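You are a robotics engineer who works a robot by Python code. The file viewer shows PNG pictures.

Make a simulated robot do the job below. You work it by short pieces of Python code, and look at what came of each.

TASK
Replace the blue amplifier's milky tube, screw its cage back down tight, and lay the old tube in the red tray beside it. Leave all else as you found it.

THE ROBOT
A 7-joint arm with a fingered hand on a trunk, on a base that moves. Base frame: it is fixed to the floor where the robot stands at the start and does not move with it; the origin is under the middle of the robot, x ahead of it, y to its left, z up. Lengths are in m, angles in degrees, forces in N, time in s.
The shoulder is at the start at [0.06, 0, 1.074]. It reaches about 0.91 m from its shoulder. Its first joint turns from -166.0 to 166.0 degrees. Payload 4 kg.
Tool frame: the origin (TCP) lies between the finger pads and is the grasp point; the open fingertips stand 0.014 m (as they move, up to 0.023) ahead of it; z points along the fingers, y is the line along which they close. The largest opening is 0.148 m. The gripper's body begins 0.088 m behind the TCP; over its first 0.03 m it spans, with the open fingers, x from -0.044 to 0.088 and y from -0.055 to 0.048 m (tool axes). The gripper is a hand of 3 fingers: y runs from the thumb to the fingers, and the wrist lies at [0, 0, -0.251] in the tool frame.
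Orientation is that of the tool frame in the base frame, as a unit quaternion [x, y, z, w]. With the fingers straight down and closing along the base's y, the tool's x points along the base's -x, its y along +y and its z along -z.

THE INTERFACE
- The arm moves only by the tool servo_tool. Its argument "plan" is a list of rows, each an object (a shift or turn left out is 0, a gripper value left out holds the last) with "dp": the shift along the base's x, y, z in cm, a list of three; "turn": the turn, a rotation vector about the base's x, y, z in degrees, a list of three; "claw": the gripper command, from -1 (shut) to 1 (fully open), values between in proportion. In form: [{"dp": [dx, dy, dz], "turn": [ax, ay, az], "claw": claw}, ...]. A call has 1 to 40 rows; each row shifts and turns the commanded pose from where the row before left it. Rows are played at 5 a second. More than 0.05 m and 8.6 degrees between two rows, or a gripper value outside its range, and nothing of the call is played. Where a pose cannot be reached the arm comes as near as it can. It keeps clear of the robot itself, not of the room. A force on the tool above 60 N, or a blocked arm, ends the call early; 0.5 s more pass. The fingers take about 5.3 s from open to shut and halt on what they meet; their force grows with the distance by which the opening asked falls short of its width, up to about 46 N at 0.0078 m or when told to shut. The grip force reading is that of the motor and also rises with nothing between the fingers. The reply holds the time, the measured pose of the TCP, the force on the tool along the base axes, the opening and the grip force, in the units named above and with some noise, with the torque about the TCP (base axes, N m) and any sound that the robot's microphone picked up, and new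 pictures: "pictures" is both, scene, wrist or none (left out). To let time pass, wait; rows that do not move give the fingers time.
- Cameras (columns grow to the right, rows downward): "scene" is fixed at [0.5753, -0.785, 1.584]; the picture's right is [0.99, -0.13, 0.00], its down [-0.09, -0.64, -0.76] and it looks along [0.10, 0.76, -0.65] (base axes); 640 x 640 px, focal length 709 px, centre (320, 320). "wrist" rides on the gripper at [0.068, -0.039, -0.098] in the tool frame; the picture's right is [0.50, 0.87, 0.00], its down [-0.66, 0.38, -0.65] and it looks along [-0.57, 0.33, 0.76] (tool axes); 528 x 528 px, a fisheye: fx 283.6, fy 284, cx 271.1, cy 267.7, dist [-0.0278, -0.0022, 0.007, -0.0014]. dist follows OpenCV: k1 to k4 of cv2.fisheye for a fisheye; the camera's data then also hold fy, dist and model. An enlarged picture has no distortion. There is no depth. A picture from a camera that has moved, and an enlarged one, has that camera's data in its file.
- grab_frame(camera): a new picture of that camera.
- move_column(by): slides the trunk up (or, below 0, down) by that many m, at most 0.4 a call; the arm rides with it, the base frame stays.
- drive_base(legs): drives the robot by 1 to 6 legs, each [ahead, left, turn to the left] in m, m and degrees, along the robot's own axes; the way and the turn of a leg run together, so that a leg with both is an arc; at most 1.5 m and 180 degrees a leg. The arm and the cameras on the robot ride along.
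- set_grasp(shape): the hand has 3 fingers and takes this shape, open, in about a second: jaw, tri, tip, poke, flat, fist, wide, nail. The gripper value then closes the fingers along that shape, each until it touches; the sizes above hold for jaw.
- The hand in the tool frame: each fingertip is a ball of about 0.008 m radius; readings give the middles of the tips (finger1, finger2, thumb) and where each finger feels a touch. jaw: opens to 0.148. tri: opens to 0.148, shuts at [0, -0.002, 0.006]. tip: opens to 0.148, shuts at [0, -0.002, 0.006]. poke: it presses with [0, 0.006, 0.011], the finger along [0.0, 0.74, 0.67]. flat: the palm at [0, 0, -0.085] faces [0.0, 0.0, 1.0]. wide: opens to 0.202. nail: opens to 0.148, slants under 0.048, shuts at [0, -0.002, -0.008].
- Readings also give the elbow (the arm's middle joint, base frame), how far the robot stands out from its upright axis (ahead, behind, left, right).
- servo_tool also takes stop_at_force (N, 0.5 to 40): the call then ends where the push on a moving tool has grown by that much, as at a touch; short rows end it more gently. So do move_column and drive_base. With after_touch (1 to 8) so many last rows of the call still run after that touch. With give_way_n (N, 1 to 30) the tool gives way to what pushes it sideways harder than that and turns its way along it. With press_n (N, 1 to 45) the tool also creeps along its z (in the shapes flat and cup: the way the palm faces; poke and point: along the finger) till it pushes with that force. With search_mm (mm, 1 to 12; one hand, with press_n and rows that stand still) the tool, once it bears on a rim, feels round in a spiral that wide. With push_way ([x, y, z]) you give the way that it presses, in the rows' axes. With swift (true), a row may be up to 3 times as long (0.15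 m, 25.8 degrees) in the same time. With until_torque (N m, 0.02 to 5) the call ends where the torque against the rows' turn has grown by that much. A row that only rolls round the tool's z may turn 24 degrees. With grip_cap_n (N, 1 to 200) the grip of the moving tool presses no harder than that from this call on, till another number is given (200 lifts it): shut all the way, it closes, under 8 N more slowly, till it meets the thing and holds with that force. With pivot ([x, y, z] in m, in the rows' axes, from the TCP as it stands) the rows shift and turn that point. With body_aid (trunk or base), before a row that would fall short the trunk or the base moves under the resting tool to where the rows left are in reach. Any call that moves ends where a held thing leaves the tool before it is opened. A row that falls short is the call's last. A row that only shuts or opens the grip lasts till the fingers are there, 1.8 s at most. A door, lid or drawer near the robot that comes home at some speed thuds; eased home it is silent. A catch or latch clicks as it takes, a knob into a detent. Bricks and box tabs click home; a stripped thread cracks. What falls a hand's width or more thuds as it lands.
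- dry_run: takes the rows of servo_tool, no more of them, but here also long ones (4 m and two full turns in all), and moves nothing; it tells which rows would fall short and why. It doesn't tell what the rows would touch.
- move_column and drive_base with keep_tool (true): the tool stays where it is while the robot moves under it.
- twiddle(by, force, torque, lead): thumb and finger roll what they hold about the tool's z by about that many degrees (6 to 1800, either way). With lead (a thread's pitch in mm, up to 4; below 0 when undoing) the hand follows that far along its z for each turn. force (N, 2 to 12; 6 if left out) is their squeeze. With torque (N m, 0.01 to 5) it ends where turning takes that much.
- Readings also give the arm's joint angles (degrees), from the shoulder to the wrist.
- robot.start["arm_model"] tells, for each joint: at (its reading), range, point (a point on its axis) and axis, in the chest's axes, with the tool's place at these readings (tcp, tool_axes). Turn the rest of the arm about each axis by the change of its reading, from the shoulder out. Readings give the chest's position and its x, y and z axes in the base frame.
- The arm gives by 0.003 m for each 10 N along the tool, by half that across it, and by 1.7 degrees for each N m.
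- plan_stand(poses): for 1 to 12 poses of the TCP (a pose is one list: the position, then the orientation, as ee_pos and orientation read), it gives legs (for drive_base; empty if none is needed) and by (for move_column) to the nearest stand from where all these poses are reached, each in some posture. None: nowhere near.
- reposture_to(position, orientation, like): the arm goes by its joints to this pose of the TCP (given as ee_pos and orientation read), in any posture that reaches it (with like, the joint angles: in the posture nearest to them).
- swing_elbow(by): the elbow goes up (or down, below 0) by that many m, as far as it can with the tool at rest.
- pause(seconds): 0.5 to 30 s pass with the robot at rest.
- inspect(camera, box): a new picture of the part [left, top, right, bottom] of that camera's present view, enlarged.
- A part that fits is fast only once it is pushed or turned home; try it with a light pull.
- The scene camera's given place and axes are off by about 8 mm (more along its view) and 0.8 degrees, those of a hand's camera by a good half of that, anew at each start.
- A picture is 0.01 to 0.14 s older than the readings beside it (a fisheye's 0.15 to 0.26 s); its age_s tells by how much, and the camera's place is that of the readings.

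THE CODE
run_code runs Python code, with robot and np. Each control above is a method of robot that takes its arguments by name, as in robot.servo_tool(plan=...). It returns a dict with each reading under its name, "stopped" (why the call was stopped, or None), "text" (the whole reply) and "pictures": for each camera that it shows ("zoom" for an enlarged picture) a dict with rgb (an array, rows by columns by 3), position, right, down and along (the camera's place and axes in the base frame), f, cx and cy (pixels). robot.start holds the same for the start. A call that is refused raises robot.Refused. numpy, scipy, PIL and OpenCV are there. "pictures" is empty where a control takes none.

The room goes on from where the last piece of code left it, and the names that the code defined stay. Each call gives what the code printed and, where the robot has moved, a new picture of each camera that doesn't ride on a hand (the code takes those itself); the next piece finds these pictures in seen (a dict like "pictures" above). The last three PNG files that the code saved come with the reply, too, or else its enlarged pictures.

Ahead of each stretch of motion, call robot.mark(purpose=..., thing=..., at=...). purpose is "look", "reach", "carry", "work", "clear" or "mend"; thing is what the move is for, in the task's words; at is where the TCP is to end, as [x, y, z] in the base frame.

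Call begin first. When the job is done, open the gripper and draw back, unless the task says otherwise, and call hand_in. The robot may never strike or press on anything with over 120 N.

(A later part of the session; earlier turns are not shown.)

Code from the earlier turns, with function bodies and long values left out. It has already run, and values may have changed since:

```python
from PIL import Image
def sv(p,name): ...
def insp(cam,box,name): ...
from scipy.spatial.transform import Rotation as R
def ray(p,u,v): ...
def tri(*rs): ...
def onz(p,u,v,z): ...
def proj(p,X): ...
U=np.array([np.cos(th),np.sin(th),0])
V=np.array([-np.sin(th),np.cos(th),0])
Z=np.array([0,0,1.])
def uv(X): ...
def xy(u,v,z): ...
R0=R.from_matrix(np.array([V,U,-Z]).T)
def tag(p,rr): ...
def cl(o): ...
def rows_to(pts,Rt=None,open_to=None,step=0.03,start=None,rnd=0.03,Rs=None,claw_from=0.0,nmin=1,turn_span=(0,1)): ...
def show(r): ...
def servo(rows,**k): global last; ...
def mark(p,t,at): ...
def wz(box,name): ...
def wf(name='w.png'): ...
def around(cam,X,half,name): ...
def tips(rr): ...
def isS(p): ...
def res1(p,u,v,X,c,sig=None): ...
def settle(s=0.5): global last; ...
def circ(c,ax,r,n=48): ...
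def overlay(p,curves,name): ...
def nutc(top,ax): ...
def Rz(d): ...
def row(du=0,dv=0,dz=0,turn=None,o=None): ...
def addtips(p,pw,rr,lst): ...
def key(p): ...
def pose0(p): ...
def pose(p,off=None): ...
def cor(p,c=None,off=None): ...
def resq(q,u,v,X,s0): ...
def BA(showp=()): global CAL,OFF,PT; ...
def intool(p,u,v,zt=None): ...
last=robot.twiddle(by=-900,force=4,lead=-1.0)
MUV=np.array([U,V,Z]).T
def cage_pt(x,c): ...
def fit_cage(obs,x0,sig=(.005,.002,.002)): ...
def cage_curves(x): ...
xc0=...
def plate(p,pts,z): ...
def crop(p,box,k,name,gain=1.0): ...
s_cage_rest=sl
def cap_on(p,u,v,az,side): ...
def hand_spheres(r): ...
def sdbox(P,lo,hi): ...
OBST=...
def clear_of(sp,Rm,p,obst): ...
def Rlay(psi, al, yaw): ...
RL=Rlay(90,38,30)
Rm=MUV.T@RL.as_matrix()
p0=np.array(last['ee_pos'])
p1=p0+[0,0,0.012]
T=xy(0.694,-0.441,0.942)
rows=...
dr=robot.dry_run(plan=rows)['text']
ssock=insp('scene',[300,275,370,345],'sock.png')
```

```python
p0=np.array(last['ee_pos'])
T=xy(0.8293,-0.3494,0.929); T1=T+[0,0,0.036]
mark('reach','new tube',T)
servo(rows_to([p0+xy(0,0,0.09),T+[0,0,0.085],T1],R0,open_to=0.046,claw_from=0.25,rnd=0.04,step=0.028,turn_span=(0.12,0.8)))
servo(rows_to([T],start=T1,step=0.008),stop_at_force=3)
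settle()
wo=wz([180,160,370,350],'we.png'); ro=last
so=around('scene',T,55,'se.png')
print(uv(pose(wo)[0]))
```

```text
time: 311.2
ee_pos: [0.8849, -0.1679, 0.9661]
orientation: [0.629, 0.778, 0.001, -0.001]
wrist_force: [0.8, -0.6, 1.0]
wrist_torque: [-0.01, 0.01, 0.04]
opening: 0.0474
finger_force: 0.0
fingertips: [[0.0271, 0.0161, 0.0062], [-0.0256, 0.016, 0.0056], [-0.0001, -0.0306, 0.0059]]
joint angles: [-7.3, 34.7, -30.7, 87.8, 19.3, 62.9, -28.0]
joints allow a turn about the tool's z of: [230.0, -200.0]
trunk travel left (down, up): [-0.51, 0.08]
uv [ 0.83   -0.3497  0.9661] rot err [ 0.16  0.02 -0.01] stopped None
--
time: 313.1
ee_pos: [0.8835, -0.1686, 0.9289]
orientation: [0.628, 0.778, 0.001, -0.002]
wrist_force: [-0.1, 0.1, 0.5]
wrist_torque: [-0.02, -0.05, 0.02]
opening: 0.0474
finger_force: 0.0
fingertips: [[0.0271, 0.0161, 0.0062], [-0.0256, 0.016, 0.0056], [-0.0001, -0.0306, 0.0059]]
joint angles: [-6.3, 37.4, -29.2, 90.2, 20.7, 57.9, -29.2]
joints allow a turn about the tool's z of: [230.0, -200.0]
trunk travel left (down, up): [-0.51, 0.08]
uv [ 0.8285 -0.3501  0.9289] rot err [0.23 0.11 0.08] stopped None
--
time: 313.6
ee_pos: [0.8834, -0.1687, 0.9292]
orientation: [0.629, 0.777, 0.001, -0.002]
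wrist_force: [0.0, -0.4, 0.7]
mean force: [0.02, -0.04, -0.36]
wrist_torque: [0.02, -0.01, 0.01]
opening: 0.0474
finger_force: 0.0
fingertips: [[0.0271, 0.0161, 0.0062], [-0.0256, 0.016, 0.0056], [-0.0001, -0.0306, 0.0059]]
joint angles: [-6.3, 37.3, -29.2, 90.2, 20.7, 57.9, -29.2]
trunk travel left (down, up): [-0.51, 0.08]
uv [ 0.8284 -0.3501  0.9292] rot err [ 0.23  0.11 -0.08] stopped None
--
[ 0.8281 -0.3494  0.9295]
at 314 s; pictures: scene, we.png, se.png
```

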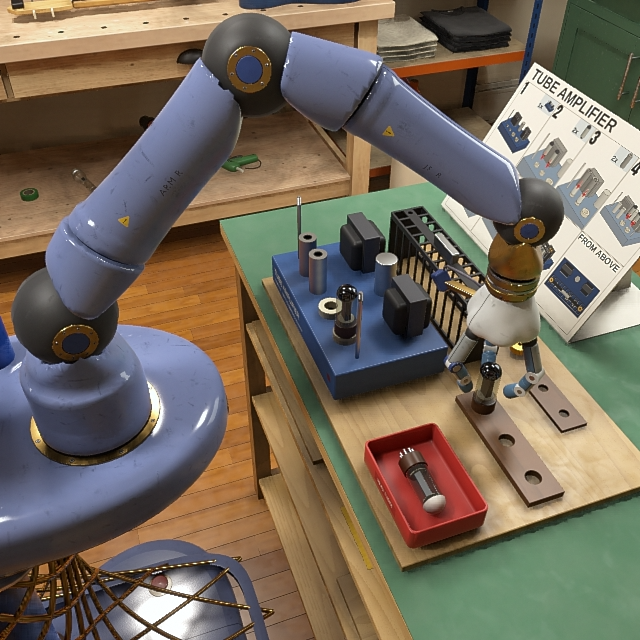

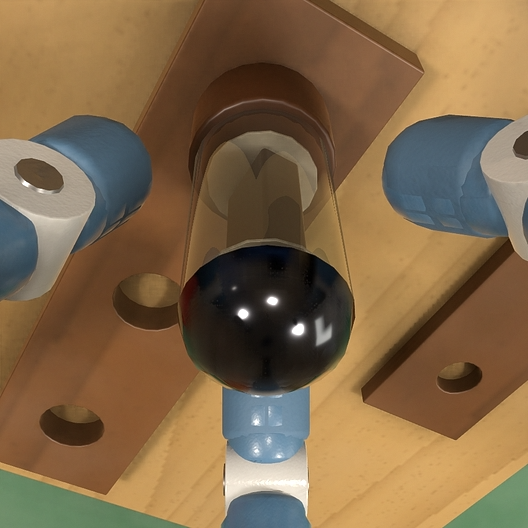

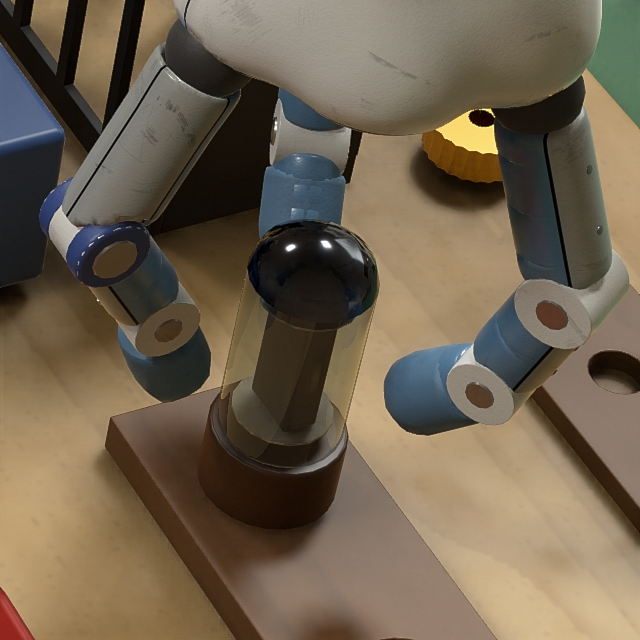

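```python
SOCK=xy(0.6838,-0.1462,0.930)
mark('carry','new tube',SOCK+[0,0,0.0565])
servo([row(o=0.018),row(),row(),row()],grip_cap_n=7)
wo1=wz([180,160,370,350],'we1.png')
p0=np.array(last['ee_pos']); p1=p0+[0,0,0.012]; T=SOCK+[0,0,0.0745]
rows=[row(dz=0.002),row(dz=0.004),row(dz=0.006)]+rows_to([p0+[0,0,0.175],np.r_[T[:2],1.125],T],R0,start=p1,rnd=0.045,step=0.022)
dr=robot.dry_run(plan=rows)['text']; print(len(rows),dr)
if dr.startswith('every') and last['finger_force']>3:
    servo(rows)
    settle()
wp=wz([200,150,350,300],'we.png'); rp=last
sp=insp('scene',[285,240,375,330],'se.png')
print(uv(pose(wp)[0]))
```

```text
time: 315.0
ee_pos: [0.8835, -0.1687, 0.9291]
orientation: [0.629, 0.777, 0.001, -0.002]
wrist_force: [0.0, -0.4, 0.0]
mean force: [0.0, 0.01, -0.06]
wrist_torque: [0.03, 0.01, 0.04]
opening: 0.0273
finger_force: 6.8
fingertips: [[0.0171, 0.0104, 0.0046], [-0.018, 0.0105, 0.005], [0.0001, -0.0215, 0.0046]]
touch: [[0.0114, 0.0053, 0.0041], [-0.0126, 0.0056, 0.0048], [-0.0001, -0.0155, 0.0046]]
joint angles: [-6.3, 37.3, -29.2, 90.2, 20.7, 57.9, -29.2]
joints allow a turn about the tool's z of: [230.0, -200.0]
trunk travel left (down, up): [-0.51, 0.08]
uv [ 0.8285 -0.3502  0.9291] rot err [ 0.23  0.11 -0.08] stopped None
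--
27 every row is in reach
fingertips at the last pose, as now bent (base frame): [[0.706, 0.02, 0.999], [0.713, -0.015, 0.999], [0.679, -0.003, 0.999]]
time: 320.9
ee_pos: [0.7005, 0.0007, 1.0036]
orientation: [0.629, 0.777, 0.0, 0.0]
wrist_force: [-0.6, 1.0, 0.6]
wrist_torque: [-0.02, 0.01, -0.01]
opening: 0.0273
finger_force: 6.7
fingertips: [[0.0168, 0.0094, 0.0048], [-0.0181, 0.0091, 0.0047], [0.0001, -0.0215, 0.0046]]
touch: [[0.0115, 0.0066, 0.0059], [-0.0128, 0.0059, 0.0048], [0.0004, -0.0151, 0.0054]]
joint angles: [-34.8, 6.0, -22.7, 118.7, 2.8, 55.8, 10.4]
joints allow a turn about the tool's z of: [160.0, -180.0]
trunk travel left (down, up): [-0.51, 0.08]
uv [ 0.6851 -0.1462  1.0036] rot err [ 0.    0.   -0.08] stopped None
--
time: 321.4
ee_pos: [0.7006, 0.0009, 1.0041]
orientation: [0.629, 0.777, 0.0, 0.0]
wrist_force: [-0.2, -0.5, -0.3]
mean force: [0.04, -0.04, -0.02]
wrist_torque: [0.01, 0.01, 0.04]
opening: 0.0273
finger_force: 7.0
fingertips: [[0.0168, 0.0094, 0.0048], [-0.0181, 0.0091, 0.0047], [0.0001, -0.0215, 0.0046]]
touch: [[0.0128, 0.0063, 0.0053], [-0.0139, 0.0064, 0.0048], [-0.0004, -0.0152, 0.0055]]
joint angles: [-34.8, 6.0, -22.7, 118.6, 2.8, 55.9, 10.5]
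trunk travel left (down, up): [-0.51, 0.08]
uv [ 0.6852 -0.146   1.0041] rot err [ 0.    0.   -0.08] stopped None
--
[ 0.685  -0.1451  1.0044]
at 321 s; pictures: scene, we1.png, we.png, se.png
```

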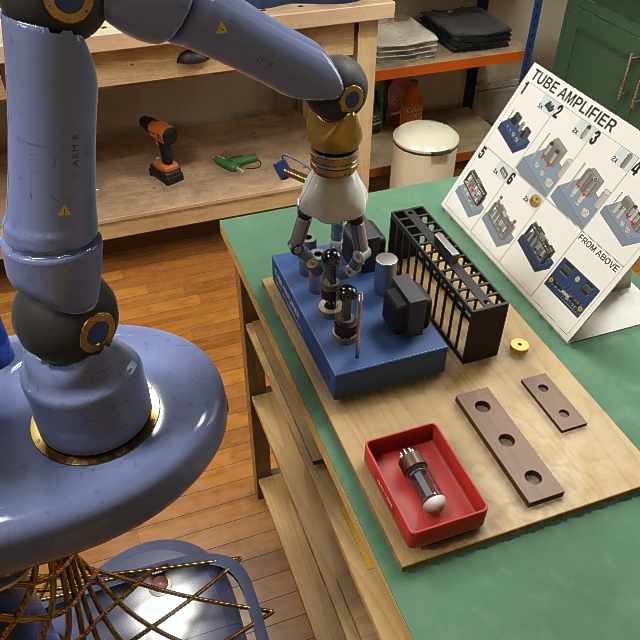

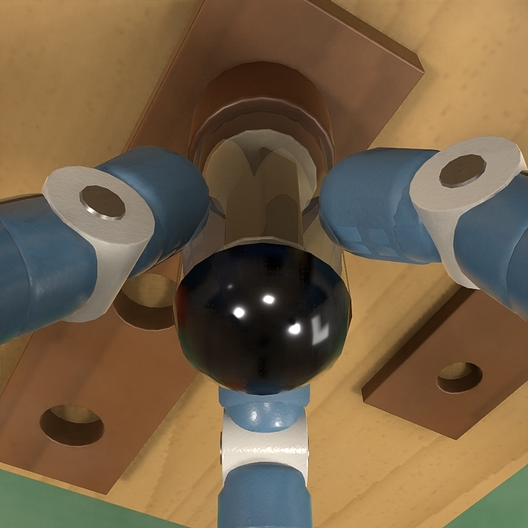

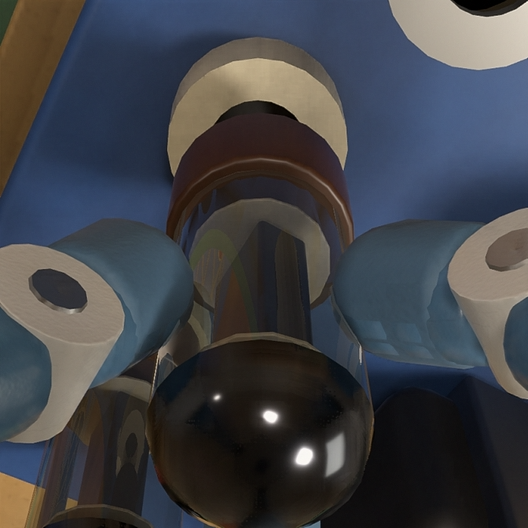

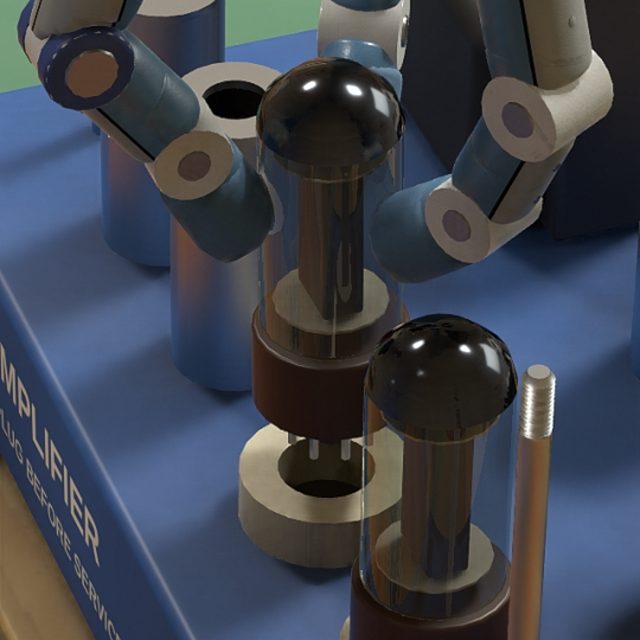

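```python
Xs,e=tri(ray(cor(sp),326.5,464),ray(cor(wp),257,132)); print(uv(Xs),e)
Xd,e=tri(ray(cor(sp),331,120),ray(cor(wp),261,426)); print('dome',uv(Xd),e)
cv=[circ(Xs,Z,0.018),circ(Xs,Z,0.0097),circ(Xs+[0,0,0.018],Z,0.0158),circ(Xs+[0,0,0.034],Z,0.0158)]
overlay(sp,cv,'o1.png'); overlay(wp,cv,'o2.png')
Image.open('o1.png').crop((220,290,440,540)).resize((880,1000),Image.LANCZOS).save('o1.png')
Image.open('o2.png').crop((150,30,370,280)).resize((880,1000),Image.LANCZOS).save('o2.png')
```

```text
[ 0.6839 -0.1436  0.9278] [0.0008, 0.0008]
dome [ 0.6837 -0.1445  1.0154] [0.0002, 0.0002]
at 321 s; pictures: o1.png, o2.png
```

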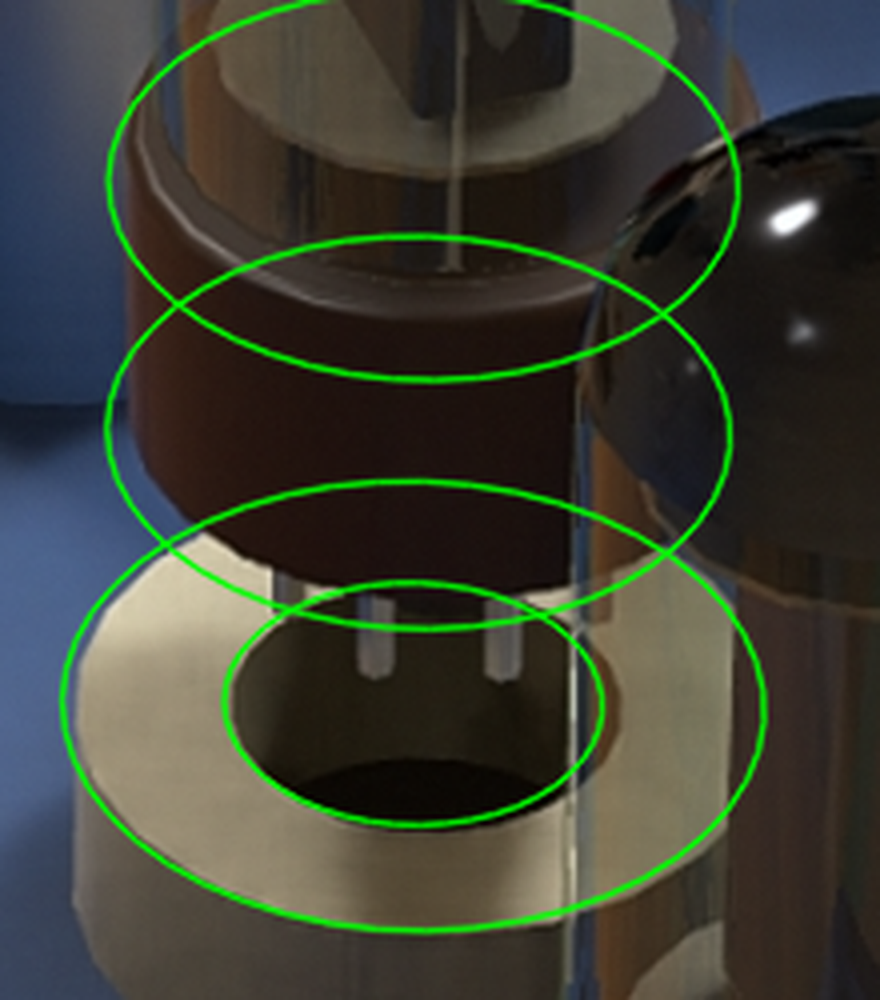

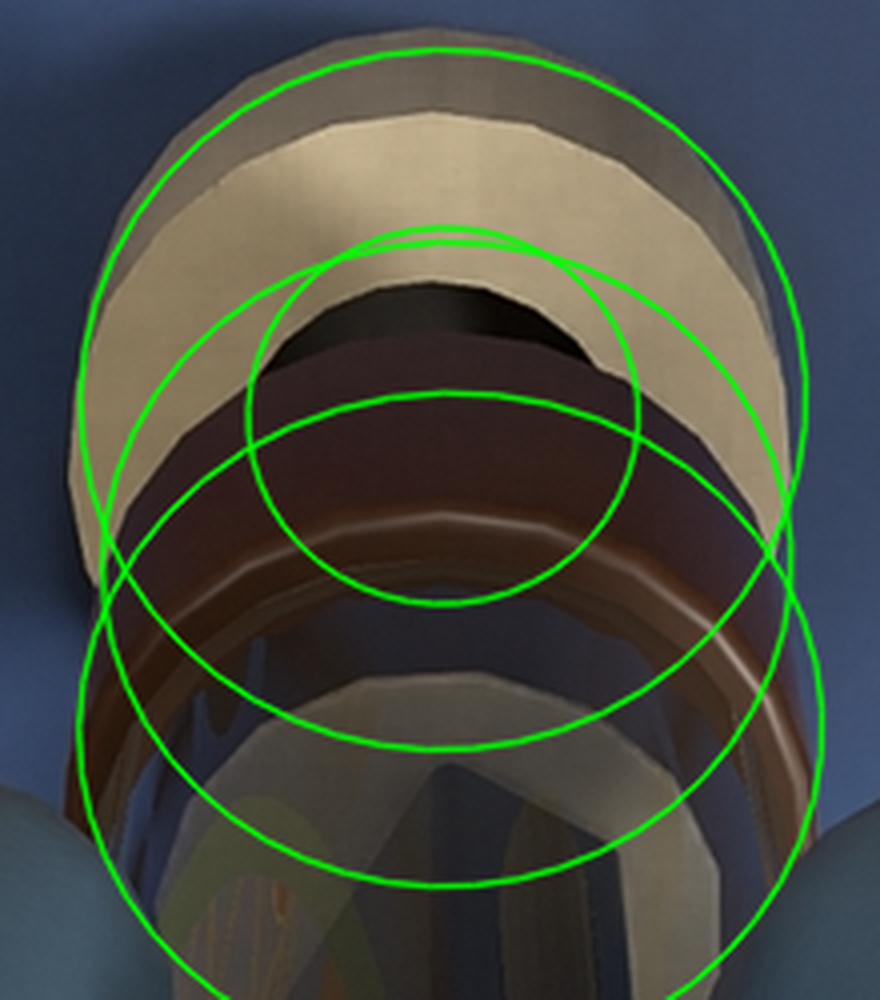

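```python
mark('work','new tube',SOCK+[0,0,0.053])
servo([row(-0.0004,0.0003,-0.003),row(dz=-0.004)]+[row(dz=-0.002)]*8,stop_at_force=4,grip_cap_n=12)
settle()
wp=wz([200,150,350,300],'we.png'); rp=last
sp=insp('scene',[285,240,375,330],'se.png')
```

```text
time: 324.1
ee_pos: [0.6996, 0.0001, 0.9841]
orientation: [0.629, 0.777, 0.0, 0.0]
wrist_force: [1.2, -1.2, 0.0]
wrist_torque: [-0.02, -0.02, 0.07]
opening: 0.0274
finger_force: 12.1
fingertips: [[0.0162, 0.009, 0.0048], [-0.017, 0.0097, 0.0053], [-0.0003, -0.0196, 0.0051]]
touch: [[0.0123, 0.0052, 0.0054], [-0.0135, 0.0063, 0.0049], [-0.0003, -0.0147, 0.0046]]
joint angles: [-34.3, 7.8, -22.3, 120.5, 3.7, 52.3, 9.6]
joints allow a turn about the tool's z of: [220.0, -180.0]
trunk travel left (down, up): [-0.51, 0.08]
heard: snap
stopped in row 10: the force on the tool changed by as much as was asked; the commanded pose now lies on the row's line, as far along as the tool got
uv [ 0.6841 -0.1466  0.9841] rot err [ 0.    0.   -0.08] stopped stopped in row 10: the force on the tool changed by as much as was asked; the commanded pose now lies on the row's line, as far along as the tool got
--
time: 324.6
ee_pos: [0.6996, 0.0001, 0.9841]
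orientation: [0.628, 0.778, 0.0, -0.001]
wrist_force: [1.2, -2.1, -0.7]
mean force: [0.96, -2.25, -0.73]
wrist_torque: [-0.02, -0.03, 0.05]
opening: 0.0274
finger_force: 12.2
fingertips: [[0.0162, 0.009, 0.0048], [-0.017, 0.0097, 0.0053], [-0.0003, -0.0196, 0.0051]]
touch: [[0.0122, 0.0063, 0.0053], [-0.0129, 0.0069, 0.005], [-0.0001, -0.0155, 0.0046]]
joint angles: [-34.3, 7.8, -22.4, 120.5, 3.7, 52.3, 9.6]
trunk travel left (down, up): [-0.51, 0.08]
uv [ 0.6841 -0.1466  0.9841] rot err [0.07 0.09 0.08] stopped None
--
at 325 s; pictures: scene, we.png, se.png
```

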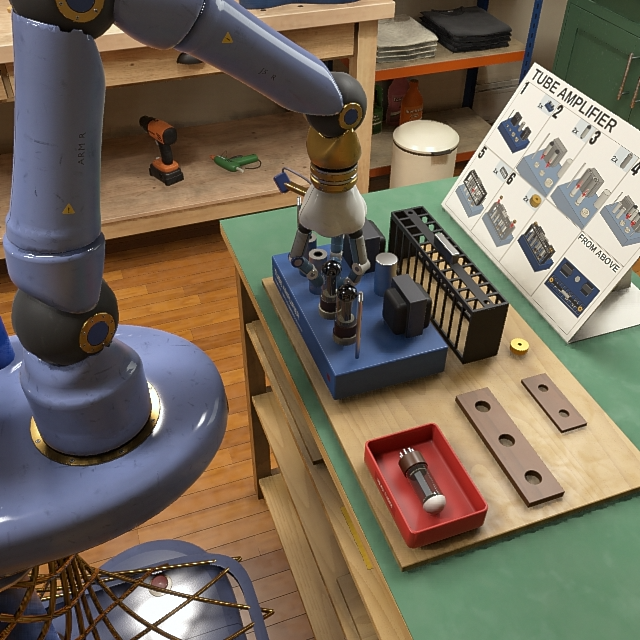

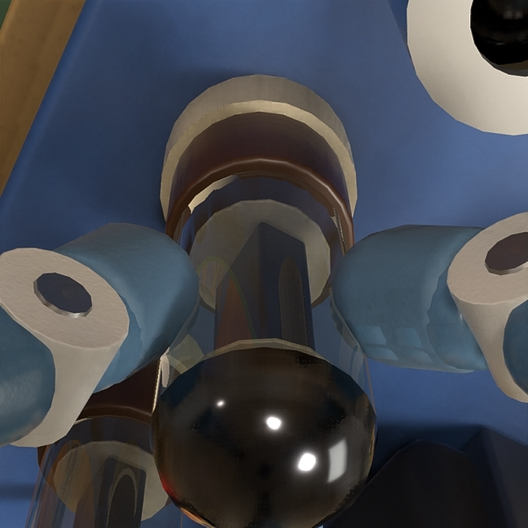

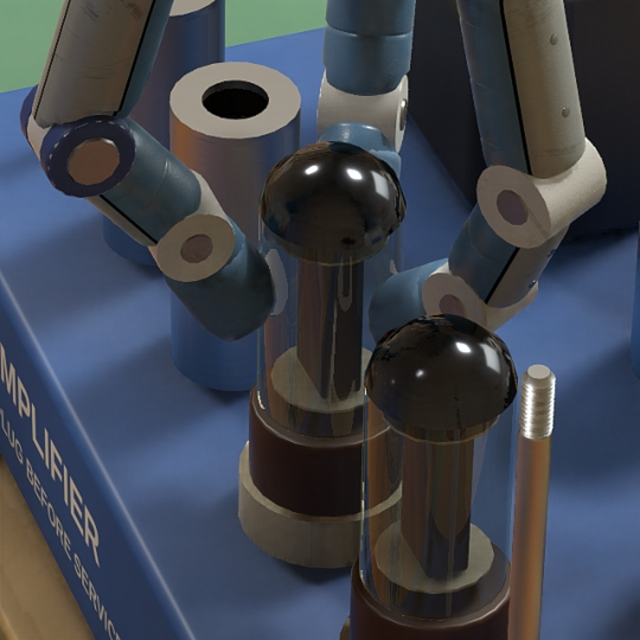

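```python
servo([row(dz=-0.0015),row(dz=-0.0015),row(),row()],stop_at_force=12)
servo([row(dz=0.002),row(dz=0.002),row(dz=0.001),row(),row(),row()])
sp2=insp('scene',[285,240,375,330],'se.png')
```

```text
time: 325.6
ee_pos: [0.6995, -0.0, 0.9836]
orientation: [0.628, 0.778, 0.001, 0.0]
wrist_force: [1.3, -1.5, 4.2]
mean force: [1.9, -1.6, 4.5]
wrist_torque: [-0.02, 0.05, 0.05]
opening: 0.0273
finger_force: 12.0
fingertips: [[0.0162, 0.009, 0.0048], [-0.017, 0.0097, 0.0053], [-0.0003, -0.0196, 0.0051]]
touch: [[0.0126, 0.0057, 0.005], [-0.0131, 0.0077, 0.0045], [-0.0005, -0.0148, 0.0047]]
joint angles: [-34.3, 7.8, -22.3, 120.7, 3.7, 52.0, 9.6]
joints allow a turn about the tool's z of: [220.0, -180.0]
trunk travel left (down, up): [-0.51, 0.08]
uv [ 0.684  -0.1466  0.9836] rot err [ 0.09 -0.07  0.08] stopped None
--
time: 326.9
ee_pos: [0.6994, -0.0, 0.9843]
orientation: [0.628, 0.778, 0.0, -0.001]
wrist_force: [2.6, -2.1, -4.9]
mean force: [2.44, -1.41, -4.8]
wrist_torque: [0.03, -0.01, 0.05]
opening: 0.0276
finger_force: 12.3
fingertips: [[0.0159, 0.0101, 0.0045], [-0.017, 0.0097, 0.0053], [-0.0003, -0.0196, 0.0051]]
touch: [[0.0124, 0.006, 0.0039], [-0.0128, 0.0065, 0.004], [0.0006, -0.014, 0.0051]]
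joint angles: [-34.3, 7.7, -22.3, 120.6, 3.7, 52.3, 9.7]
joints allow a turn about the tool's z of: [220.0, -180.0]
trunk travel left (down, up): [-0.51, 0.08]
uv [ 0.6839 -0.1466  0.9843] rot err [0.07 0.09 0.08] stopped None
--
at 327 s; pictures: scene, se.png
```

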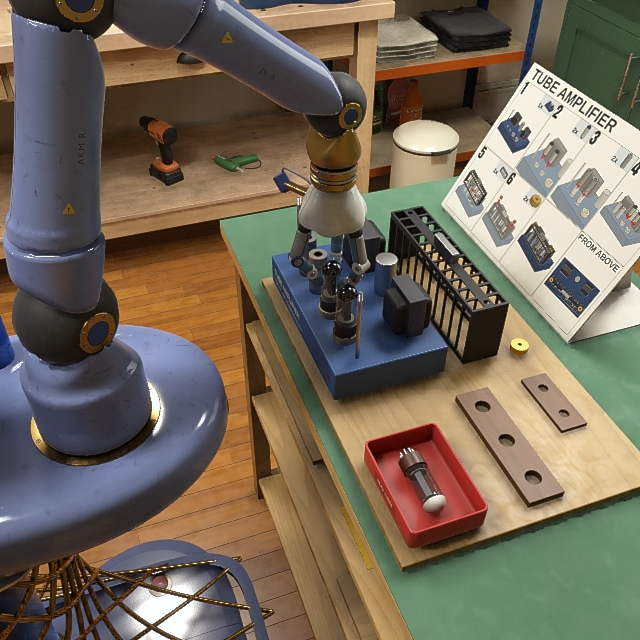

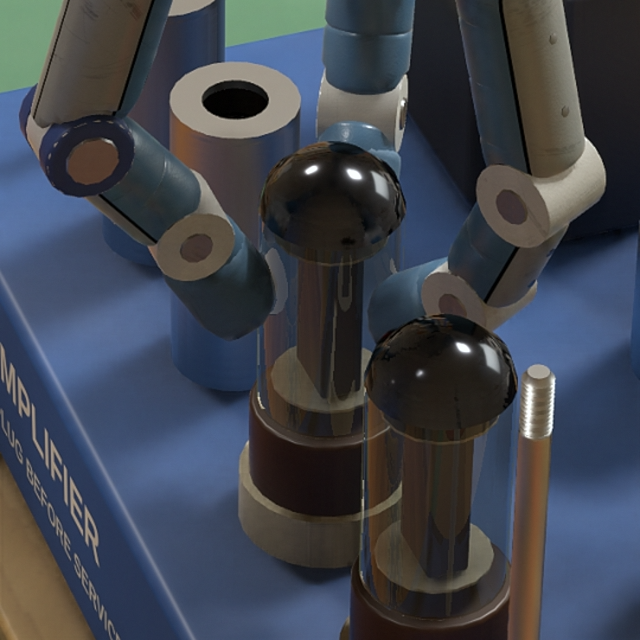

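```python
s_=s_cage_rest
xr=fit_cage([(s_,'tnf',364,434),(s_,'tnb',495,404),(s_,'tff',76,76),(s_,'tfb',188,56),(s_,'bnf',332,618),(s_,'bnb',452,587),(s_,'hA',414,399),(s_,'hB',143,80)],[0.876,-0.126,0.9622],sig=(.005,.003,.0005))
p0=np.array(last['ee_pos'])
mark('clear','new tube',p0+[0,0,0.06])
servo([row(dz=-0.002),row(o=0.044)])
T=xy(0.8805,-0.1262,0.978); T1=T+[0,0,0.022]
mark('reach','cage',T)
servo(rows_to([p0+xy(0,0,0.085),T+[0,0,0.075],T1],Rz(0.8),rnd=0.035,step=0.03))
servo(rows_to([T],start=T1,step=0.008),stop_at_force=4)
settle()
wq=wz([180,130,370,320],'we.png')
sq=insp('scene',[290,170,530,410],'se.png')
```

```text
cage centre [ 0.876  -0.1248  0.9622] rot(u,v,z) [ 0.11 -0.22  0.47] rms 0.64 holes [ 0.877  -0.2468  0.9619] [ 0.875  -0.0028  0.9624]
time: 328.4
ee_pos: [0.6994, 0.0018, 0.9832]
orientation: [0.628, 0.778, 0.0, 0.001]
wrist_force: [-0.5, -0.2, -0.7]
wrist_torque: [0.02, -0.04, 0.02]
opening: 0.0458
finger_force: 0.0
fingertips: [[0.0263, 0.0148, 0.0058], [-0.026, 0.0145, 0.0066], [0.0001, -0.0294, 0.0055]]
joint angles: [-34.3, 7.7, -22.3, 120.7, 3.7, 52.2, 9.8]
joints allow a turn about the tool's z of: [220.0, -180.0]
trunk travel left (down, up): [-0.51, 0.08]
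uv [ 0.6842 -0.1448  0.9832] rot err [-0.07 -0.09  0.08] stopped None
--
time: 331.3
ee_pos: [0.8871, 0.0612, 1.0027]
orientation: [0.626, 0.78, 0.001, -0.001]
wrist_force: [-0.5, -0.1, 0.0]
wrist_torque: [-0.01, -0.03, 0.0]
opening: 0.0441
finger_force: 0.0
fingertips: [[0.0263, 0.0148, 0.0058], [-0.026, 0.0145, 0.0066], [-0.0002, -0.0292, 0.0063]]
joint angles: [-22.1, 38.5, -19.2, 71.2, 12.6, 72.1, 2.3]
joints allow a turn about the tool's z of: [190.0, -190.0]
trunk travel left (down, up): [-0.51, 0.08]
uv [ 0.8802 -0.1261  1.0027] rot err [0.16 0.02 0.4 ] stopped None
--
time: 332.6
ee_pos: [0.8872, 0.0604, 0.9788]
orientation: [0.626, 0.78, 0.001, -0.001]
wrist_force: [-1.0, -0.4, 0.7]
wrist_torque: [0.01, 0.0, 0.04]
opening: 0.0441
finger_force: 0.1
fingertips: [[0.0263, 0.0148, 0.0058], [-0.026, 0.0145, 0.0066], [-0.0002, -0.0292, 0.0063]]
joint angles: [-23.3, 39.9, -21.0, 73.4, 14.5, 69.1, 1.0]
joints allow a turn about the tool's z of: [190.0, -200.0]
trunk travel left (down, up): [-0.51, 0.08]
uv [ 0.8802 -0.1269  0.9788] rot err [0.16 0.02 0.4 ] stopped None
--
time: 333.2
ee_pos: [0.8872, 0.0604, 0.979]
orientation: [0.626, 0.78, 0.002, 0.0]
wrist_force: [-0.4, 0.5, 0.5]
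mean force: [0.39, -0.15, -0.09]
wrist_torque: [-0.05, -0.03, -0.02]
opening: 0.0441
finger_force: 0.1
fingertips: [[0.0263, 0.0148, 0.0058], [-0.026, 0.0145, 0.0066], [-0.0002, -0.0292, 0.0063]]
joint angles: [-23.3, 39.9, -21.0, 73.4, 14.5, 69.1, 1.0]
trunk travel left (down, up): [-0.51, 0.08]
uv [ 0.8802 -0.1269  0.979 ] rot err [ 0.18 -0.14  0.4 ] stopped None
--
at 333 s; pictures: scene, we.png, se.png
```

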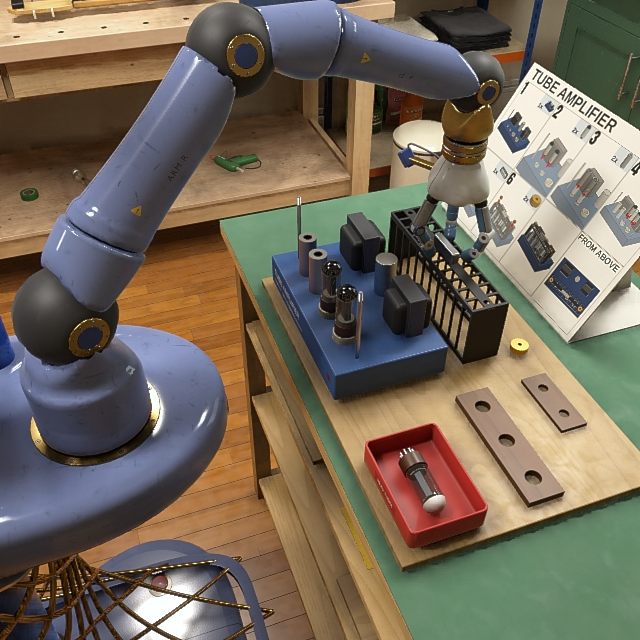

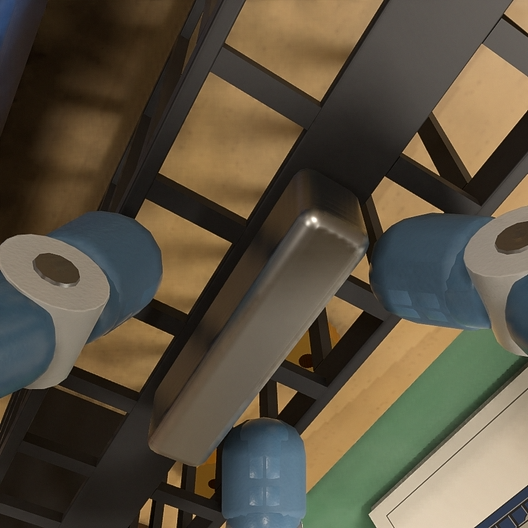

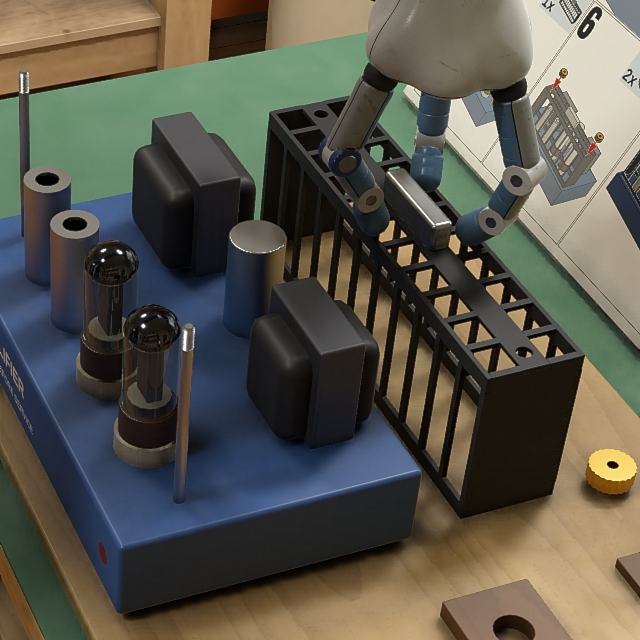

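```python
mark('carry','cage',xy(0.6885,-0.1265,1.034))
servo([row(dz=-0.0005,o=0.004),row(),row()],grip_cap_n=10)
p0=np.array(last['ee_pos']); p1=p0+[0,0,0.007]; T=xy(0.689,-0.127,1.154)
RC=R.from_rotvec(V*3.8,degrees=True)*Rz(-0.3)
rows=[row(dz=0.002),row(dz=0.005)]+rows_to([xy(0.8805,-0.1265,1.14),T+[0,0,0.024],T],RC,start=p1,rnd=0.035,step=0.02,turn_span=(0,0.3))
dr=robot.dry_run(plan=rows)['text']; print(len(rows),dr)
if dr.startswith('every') and last['finger_force']>7:
    servo(rows); settle()
wq=wz([180,130,370,320],'we.png')
sq=insp('scene',[255,115,365,225],'s1.png')
sq2=insp('scene',[305,205,415,315],'s2.png')
```

```text
time: 335.7
ee_pos: [0.8874, 0.0603, 0.9789]
orientation: [0.626, 0.78, 0.002, 0.0]
wrist_force: [0.9, -0.9, 0.5]
mean force: [0.55, -0.42, 0.02]
wrist_torque: [-0.01, 0.05, 0.01]
opening: 0.0161
finger_force: 9.8
fingertips: [[0.0086, 0.0071, 0.003], [-0.0059, 0.0072, 0.0044], [-0.0004, -0.0174, 0.0071]]
touch: [[0.0071, 0.0026, 0.0043], [-0.0044, 0.0017, 0.0038], [0.0, -0.0121, 0.0059]]
joint angles: [-23.2, 39.9, -21.0, 73.4, 14.5, 69.1, 1.0]
joints allow a turn about the tool's z of: [190.0, -210.0]
trunk travel left (down, up): [-0.51, 0.08]
uv [ 0.8803 -0.1271  0.9789] rot err [ 0.18 -0.14  0.4 ] stopped None
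--
21 every row is in reach
fingertips at the last pose, as now bent (base frame): [[0.706, 0.03, 1.151], [0.708, 0.016, 1.15], [0.684, 0.017, 1.149]]
time: 340.3
ee_pos: [0.702, 0.0211, 1.1543]
orientation: [0.628, 0.777, -0.028, -0.021]
wrist_force: [-0.2, 0.5, -2.1]
wrist_torque: [-0.03, -0.01, 0.0]
opening: 0.0151
finger_force: 10.2
fingertips: [[0.007, 0.0055, 0.003], [-0.0064, 0.0055, 0.0026], [0.0006, -0.0189, 0.0059]]
touch: [[0.0044, 0.0025, 0.004], [-0.0034, 0.0014, 0.0037], [-0.0002, -0.0132, 0.0063]]
joint angles: [-33.1, 3.9, -18.6, 93.4, 2.1, 86.8, 14.1]
joints allow a turn about the tool's z of: [160.0, -180.0]
trunk travel left (down, up): [-0.51, 0.08]
uv [ 0.6908 -0.1265  1.1543] rot err [-0.98  3.89  0.01] stopped None
--
time: 340.8
ee_pos: [0.702, 0.0208, 1.1546]
orientation: [0.628, 0.777, -0.028, -0.021]
wrist_force: [-1.1, 0.0, -3.0]
mean force: [-0.32, -0.01, -2.86]
wrist_torque: [-0.01, -0.03, 0.0]
opening: 0.0151
finger_force: 10.1
fingertips: [[0.007, 0.0055, 0.003], [-0.0064, 0.0055, 0.0026], [0.0006, -0.0189, 0.0059]]
touch: [[0.0053, 0.0021, 0.0043], [-0.0039, 0.0028, 0.0039], [0.0007, -0.0132, 0.0056]]
joint angles: [-33.1, 3.9, -18.6, 93.4, 2.1, 86.8, 14.0]
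trunk travel left (down, up): [-0.51, 0.08]
uv [ 0.6908 -0.1268  1.1546] rot err [-0.98  3.89  0.01] stopped None
--
at 341 s; pictures: scene, we.png, s1.png, s2.png
```

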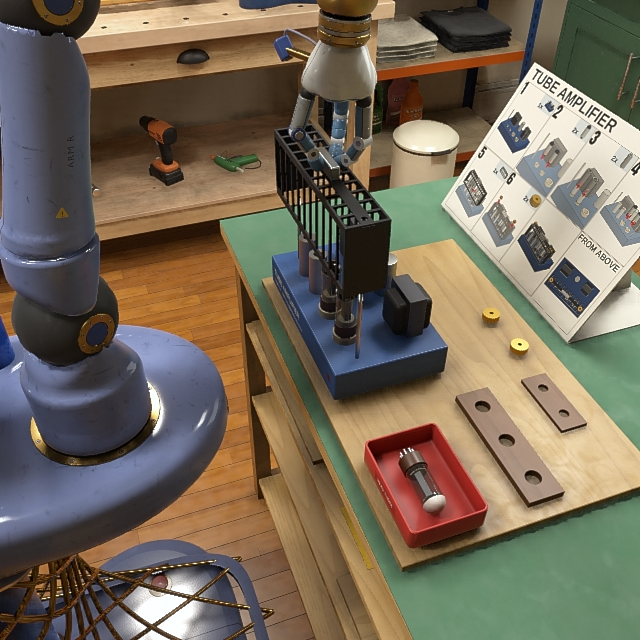

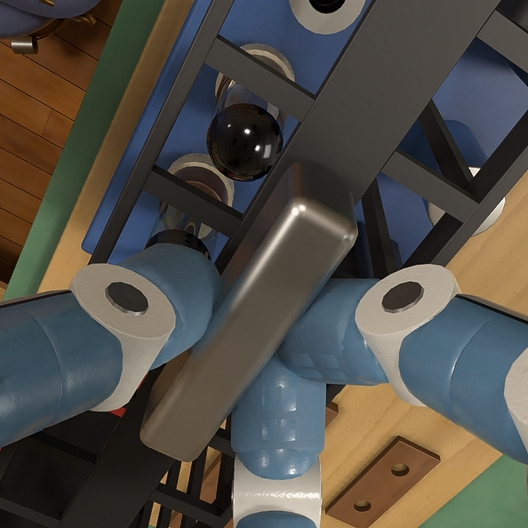

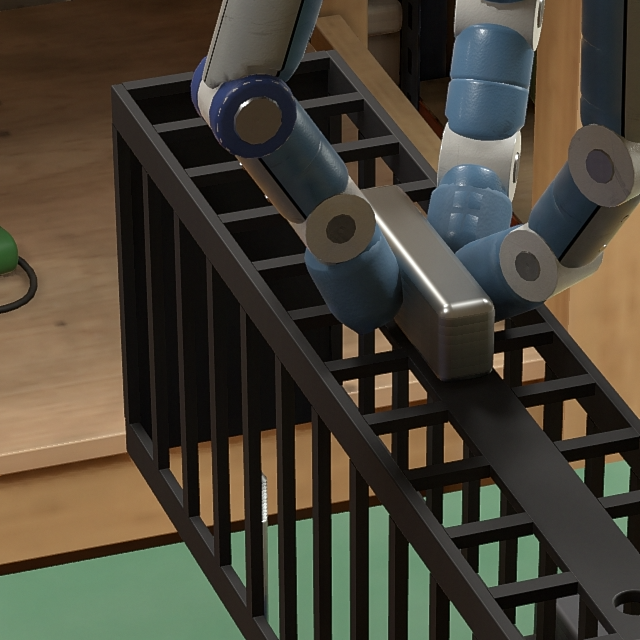

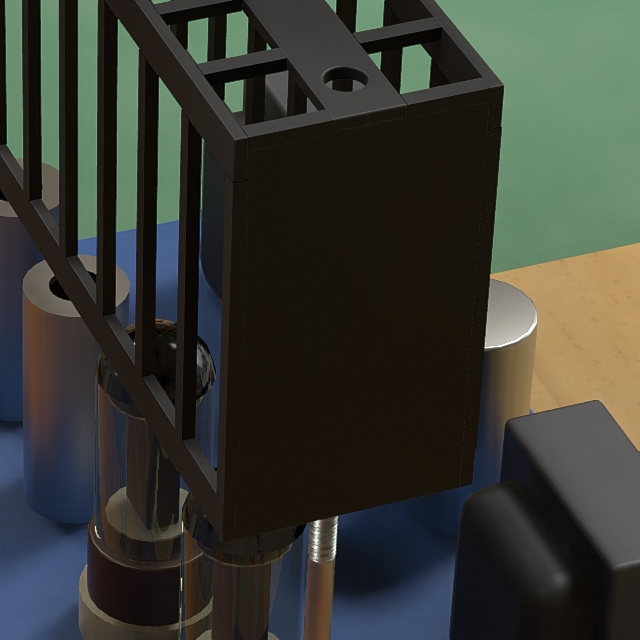

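```python
xc=fit_cage([(sq2,'tnf',236,141),(sq2,'tnb',504,86),(sq2,'bnf',223,541),(sq2,'bnb',472,484),(sq2,'hA',345,79),(sq,'tff',112,86),(sq,'tfb',336,50),(sq,'bff',127,452)],[0.684,-0.1258,1.138],sig=(.005,.001,.001))
print(xc0[:3],np.degrees(xc0[3:]))
```

```text
cage centre [ 0.6828 -0.1256  1.1389] rot(u,v,z) [-0.61  0.07  0.63] rms 0.45 holes [ 0.6841 -0.2476  1.1402] [ 0.6815 -0.0036  1.1376]
[ 0.68387252 -0.12627003  1.0181357 ] [-0.10446216  0.16622987  0.33348419]
at 341 s; pictures: none, as the robot has not moved
```

```python
rows=[row(0.0005,-0.0003,-0.005,turn=U*0.25-Z*0.15)]*2+[row(dz=-0.01)]*9
servo(rows,stop_at_force=3)
settle()
sq=insp('scene',[262,175,362,275],'s1.png')
sq2=insp('scene',[305,265,405,365],'s2.png')
wq=wf()
```

```text
time: 345.3
ee_pos: [0.7016, 0.0204, 1.0557]
orientation: [0.631, 0.775, -0.023, -0.024]
wrist_force: [-0.3, 0.4, -1.4]
wrist_torque: [-0.02, -0.02, 0.05]
opening: 0.0155
finger_force: 10.0
fingertips: [[0.007, 0.0055, 0.003], [-0.0064, 0.0055, 0.0026], [0.0006, -0.0189, 0.0059]]
touch: [[0.006, 0.0024, 0.0039], [-0.0051, 0.0017, 0.004], [0.0003, -0.0135, 0.0062]]
joint angles: [-31.9, 6.4, -18.1, 108.3, 3.5, 69.3, 12.7]
joints allow a turn about the tool's z of: [160.0, -180.0]
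trunk travel left (down, up): [-0.51, 0.08]
uv [ 0.6903 -0.1271  1.0557] rot err [-0.32  3.8  -0.4 ] stopped None
--
time: 345.8
ee_pos: [0.7024, 0.0212, 1.0537]
orientation: [0.631, 0.775, -0.023, -0.024]
wrist_force: [-0.2, -0.6, -3.2]
mean force: [-0.01, -0.04, -2.59]
wrist_torque: [0.0, -0.03, 0.0]
opening: 0.0155
finger_force: 9.6
fingertips: [[0.007, 0.0055, 0.003], [-0.0064, 0.0055, 0.0026], [0.0006, -0.0189, 0.0059]]
touch: [[0.0055, 0.0021, 0.0043], [-0.0038, 0.0025, 0.0041], [0.0002, -0.0129, 0.0058]]
joint angles: [-31.9, 6.6, -18.1, 108.1, 3.5, 69.3, 12.7]
trunk travel left (down, up): [-0.51, 0.08]
uv [ 0.6912 -0.1265  1.0537] rot err [-0.32  3.8  -0.4 ] stopped None
--
at 346 s; pictures: scene, s1.png, s2.png, w.png
```

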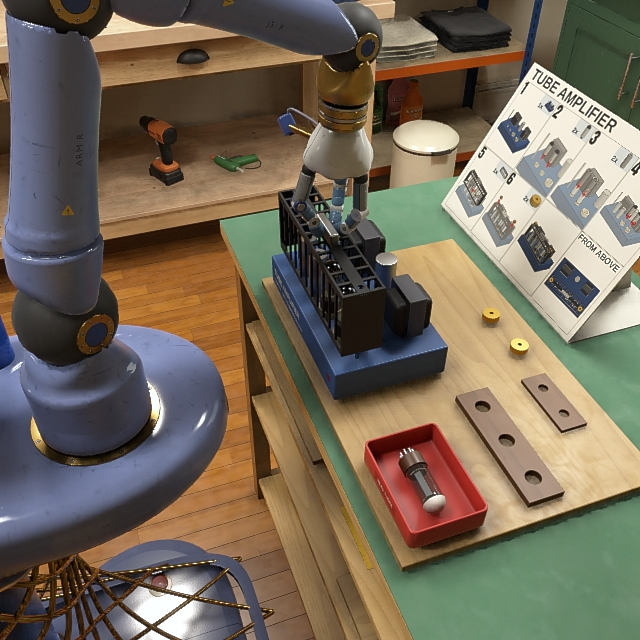

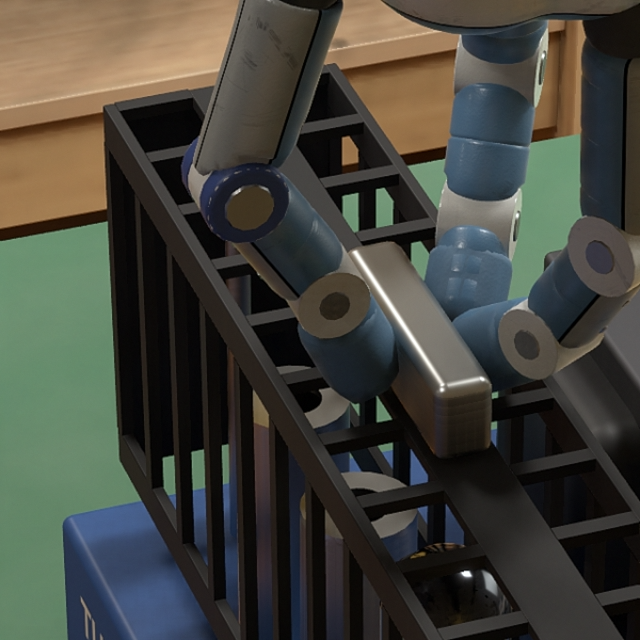

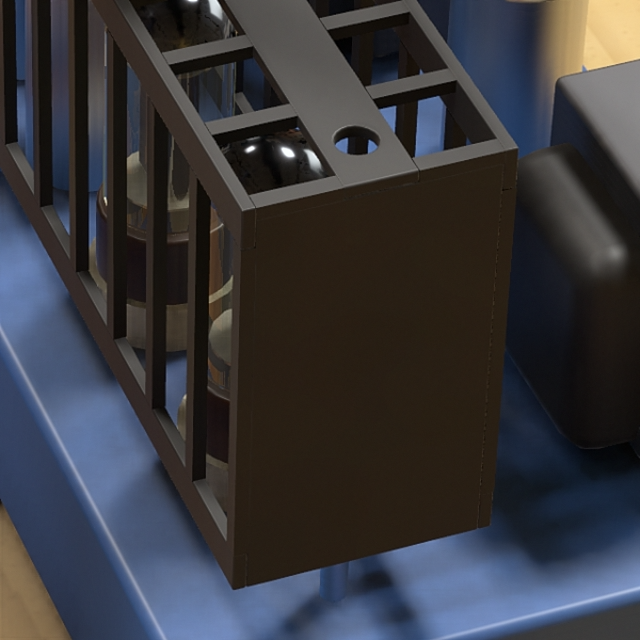

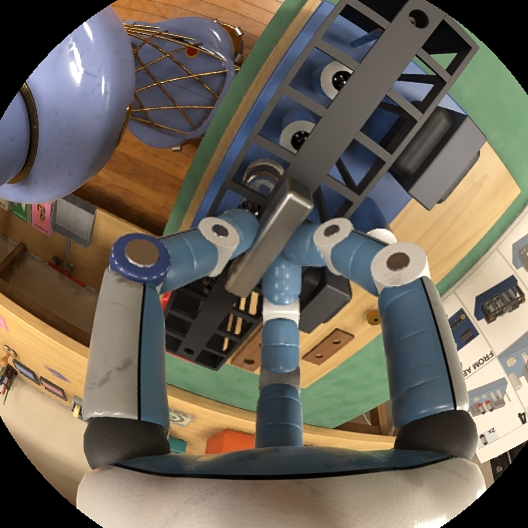

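```python
xc=fit_cage([(sq2,'tnf',243,211),(sq2,'tnb',518,148),(sq2,'bnf',233,590),(sq2,'bnb',490,525),(sq2,'hA',356,140),(sq,'tff',104,106),(sq,'tfb',335,64),(sq,'bff',120,459)],[0.684,-0.1262,1.038],sig=(.005,.001,.001))
q1=wz([375,0,465,90],'q1.png'); q2=wz([150,305,240,395],'q2.png')
SB=np.r_[PT['nutB'][:2],1.031]
print(proj(cor(q1),cage_pt(xc,'hB')),proj(cor(q1),SB),proj(cor(q2),cage_pt(xc,'hA')),proj(cor(q2),PT['studA']))
crop(q1,(0,0,528,528),1,'q1.png',1.6);crop(q2,(0,0,528,528),1,'q2.png',1.8)
```

```text
cage centre [ 0.6838 -0.1261  1.039 ] rot(u,v,z) [-0.43 -0.27  0.07] rms 0.34 holes [ 0.684  -0.2481  1.0399] [ 0.6837 -0.0041  1.0381]
[130.70643701 201.67888517] [108.62391885 219.95272713] [249.58150765 254.03404411] [268.70693476 206.30539143]
at 346 s; pictures: q1.png, q2.png
```

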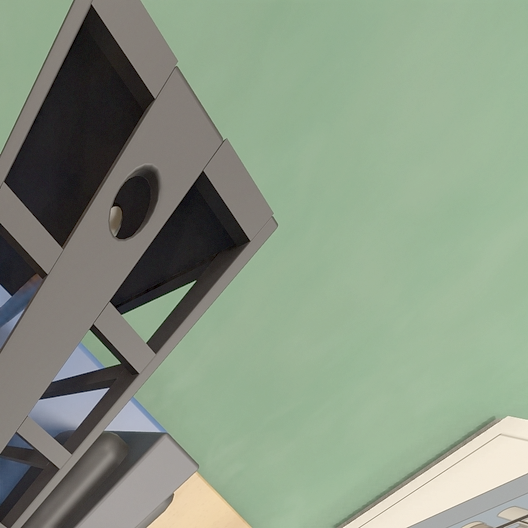

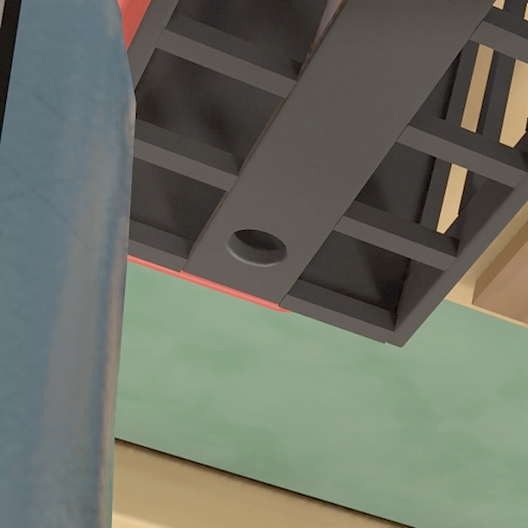

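```python
servo([row(dz=-0.003,turn=U*0.3+Z*0.15)]+[row(dz=-0.003)]*5+[row(dz=-0.002)]*4,stop_at_force=4)
settle()
sq=insp('scene',[250,180,470,400],'s1.png')
sq2=insp('scene',[305,265,405,365],'s2.png')
q1=wz([375,0,465,90],'q1.png')
```

```text
time: 348.4
ee_pos: [0.7005, 0.0203, 1.0325]
orientation: [0.631, 0.775, -0.023, -0.024]
wrist_force: [-0.3, 0.1, -1.3]
wrist_torque: [-0.01, 0.02, 0.02]
opening: 0.0157
finger_force: 9.4
fingertips: [[0.007, 0.0055, 0.003], [-0.0064, 0.0055, 0.0026], [0.0006, -0.0189, 0.0059]]
touch: [[0.0054, 0.0028, 0.0037], [-0.0031, 0.0027, 0.004], [0.0003, -0.0124, 0.0049]]
joint angles: [-31.5, 7.8, -17.9, 110.6, 4.0, 65.6, 12.2]
joints allow a turn about the tool's z of: [160.0, -180.0]
trunk travel left (down, up): [-0.509, 0.081]
stopped in row 10: the force on the tool changed by as much as was asked; the commanded pose now lies on the row's line, as far along as the tool got
uv [ 0.6892 -0.127   1.0325] rot err [-0.32  3.8  -0.4 ] stopped stopped in row 10: the force on the tool changed by as much as was asked; the commanded pose now lies on the row's line, as far along as the tool got
--
time: 348.9
ee_pos: [0.7005, 0.0203, 1.0325]
orientation: [0.631, 0.775, -0.023, -0.024]
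wrist_force: [0.2, -0.5, -2.4]
mean force: [0.44, -0.06, -1.75]
wrist_torque: [-0.02, -0.02, 0.01]
opening: 0.0157
finger_force: 10.1
fingertips: [[0.007, 0.0055, 0.003], [-0.0064, 0.0055, 0.0026], [0.0006, -0.0189, 0.0059]]
touch: [[0.0049, 0.0025, 0.004], [-0.0034, 0.0034, 0.0034], [0.0006, -0.0114, 0.0049]]
joint angles: [-31.5, 7.8, -17.9, 110.6, 4.0, 65.6, 12.2]
trunk travel left (down, up): [-0.509, 0.081]
uv [ 0.6892 -0.127   1.0325] rot err [-0.32  3.8  -0.4 ] stopped None
--
at 349 s; pictures: scene, s1.png, s2.png, q1.png
```

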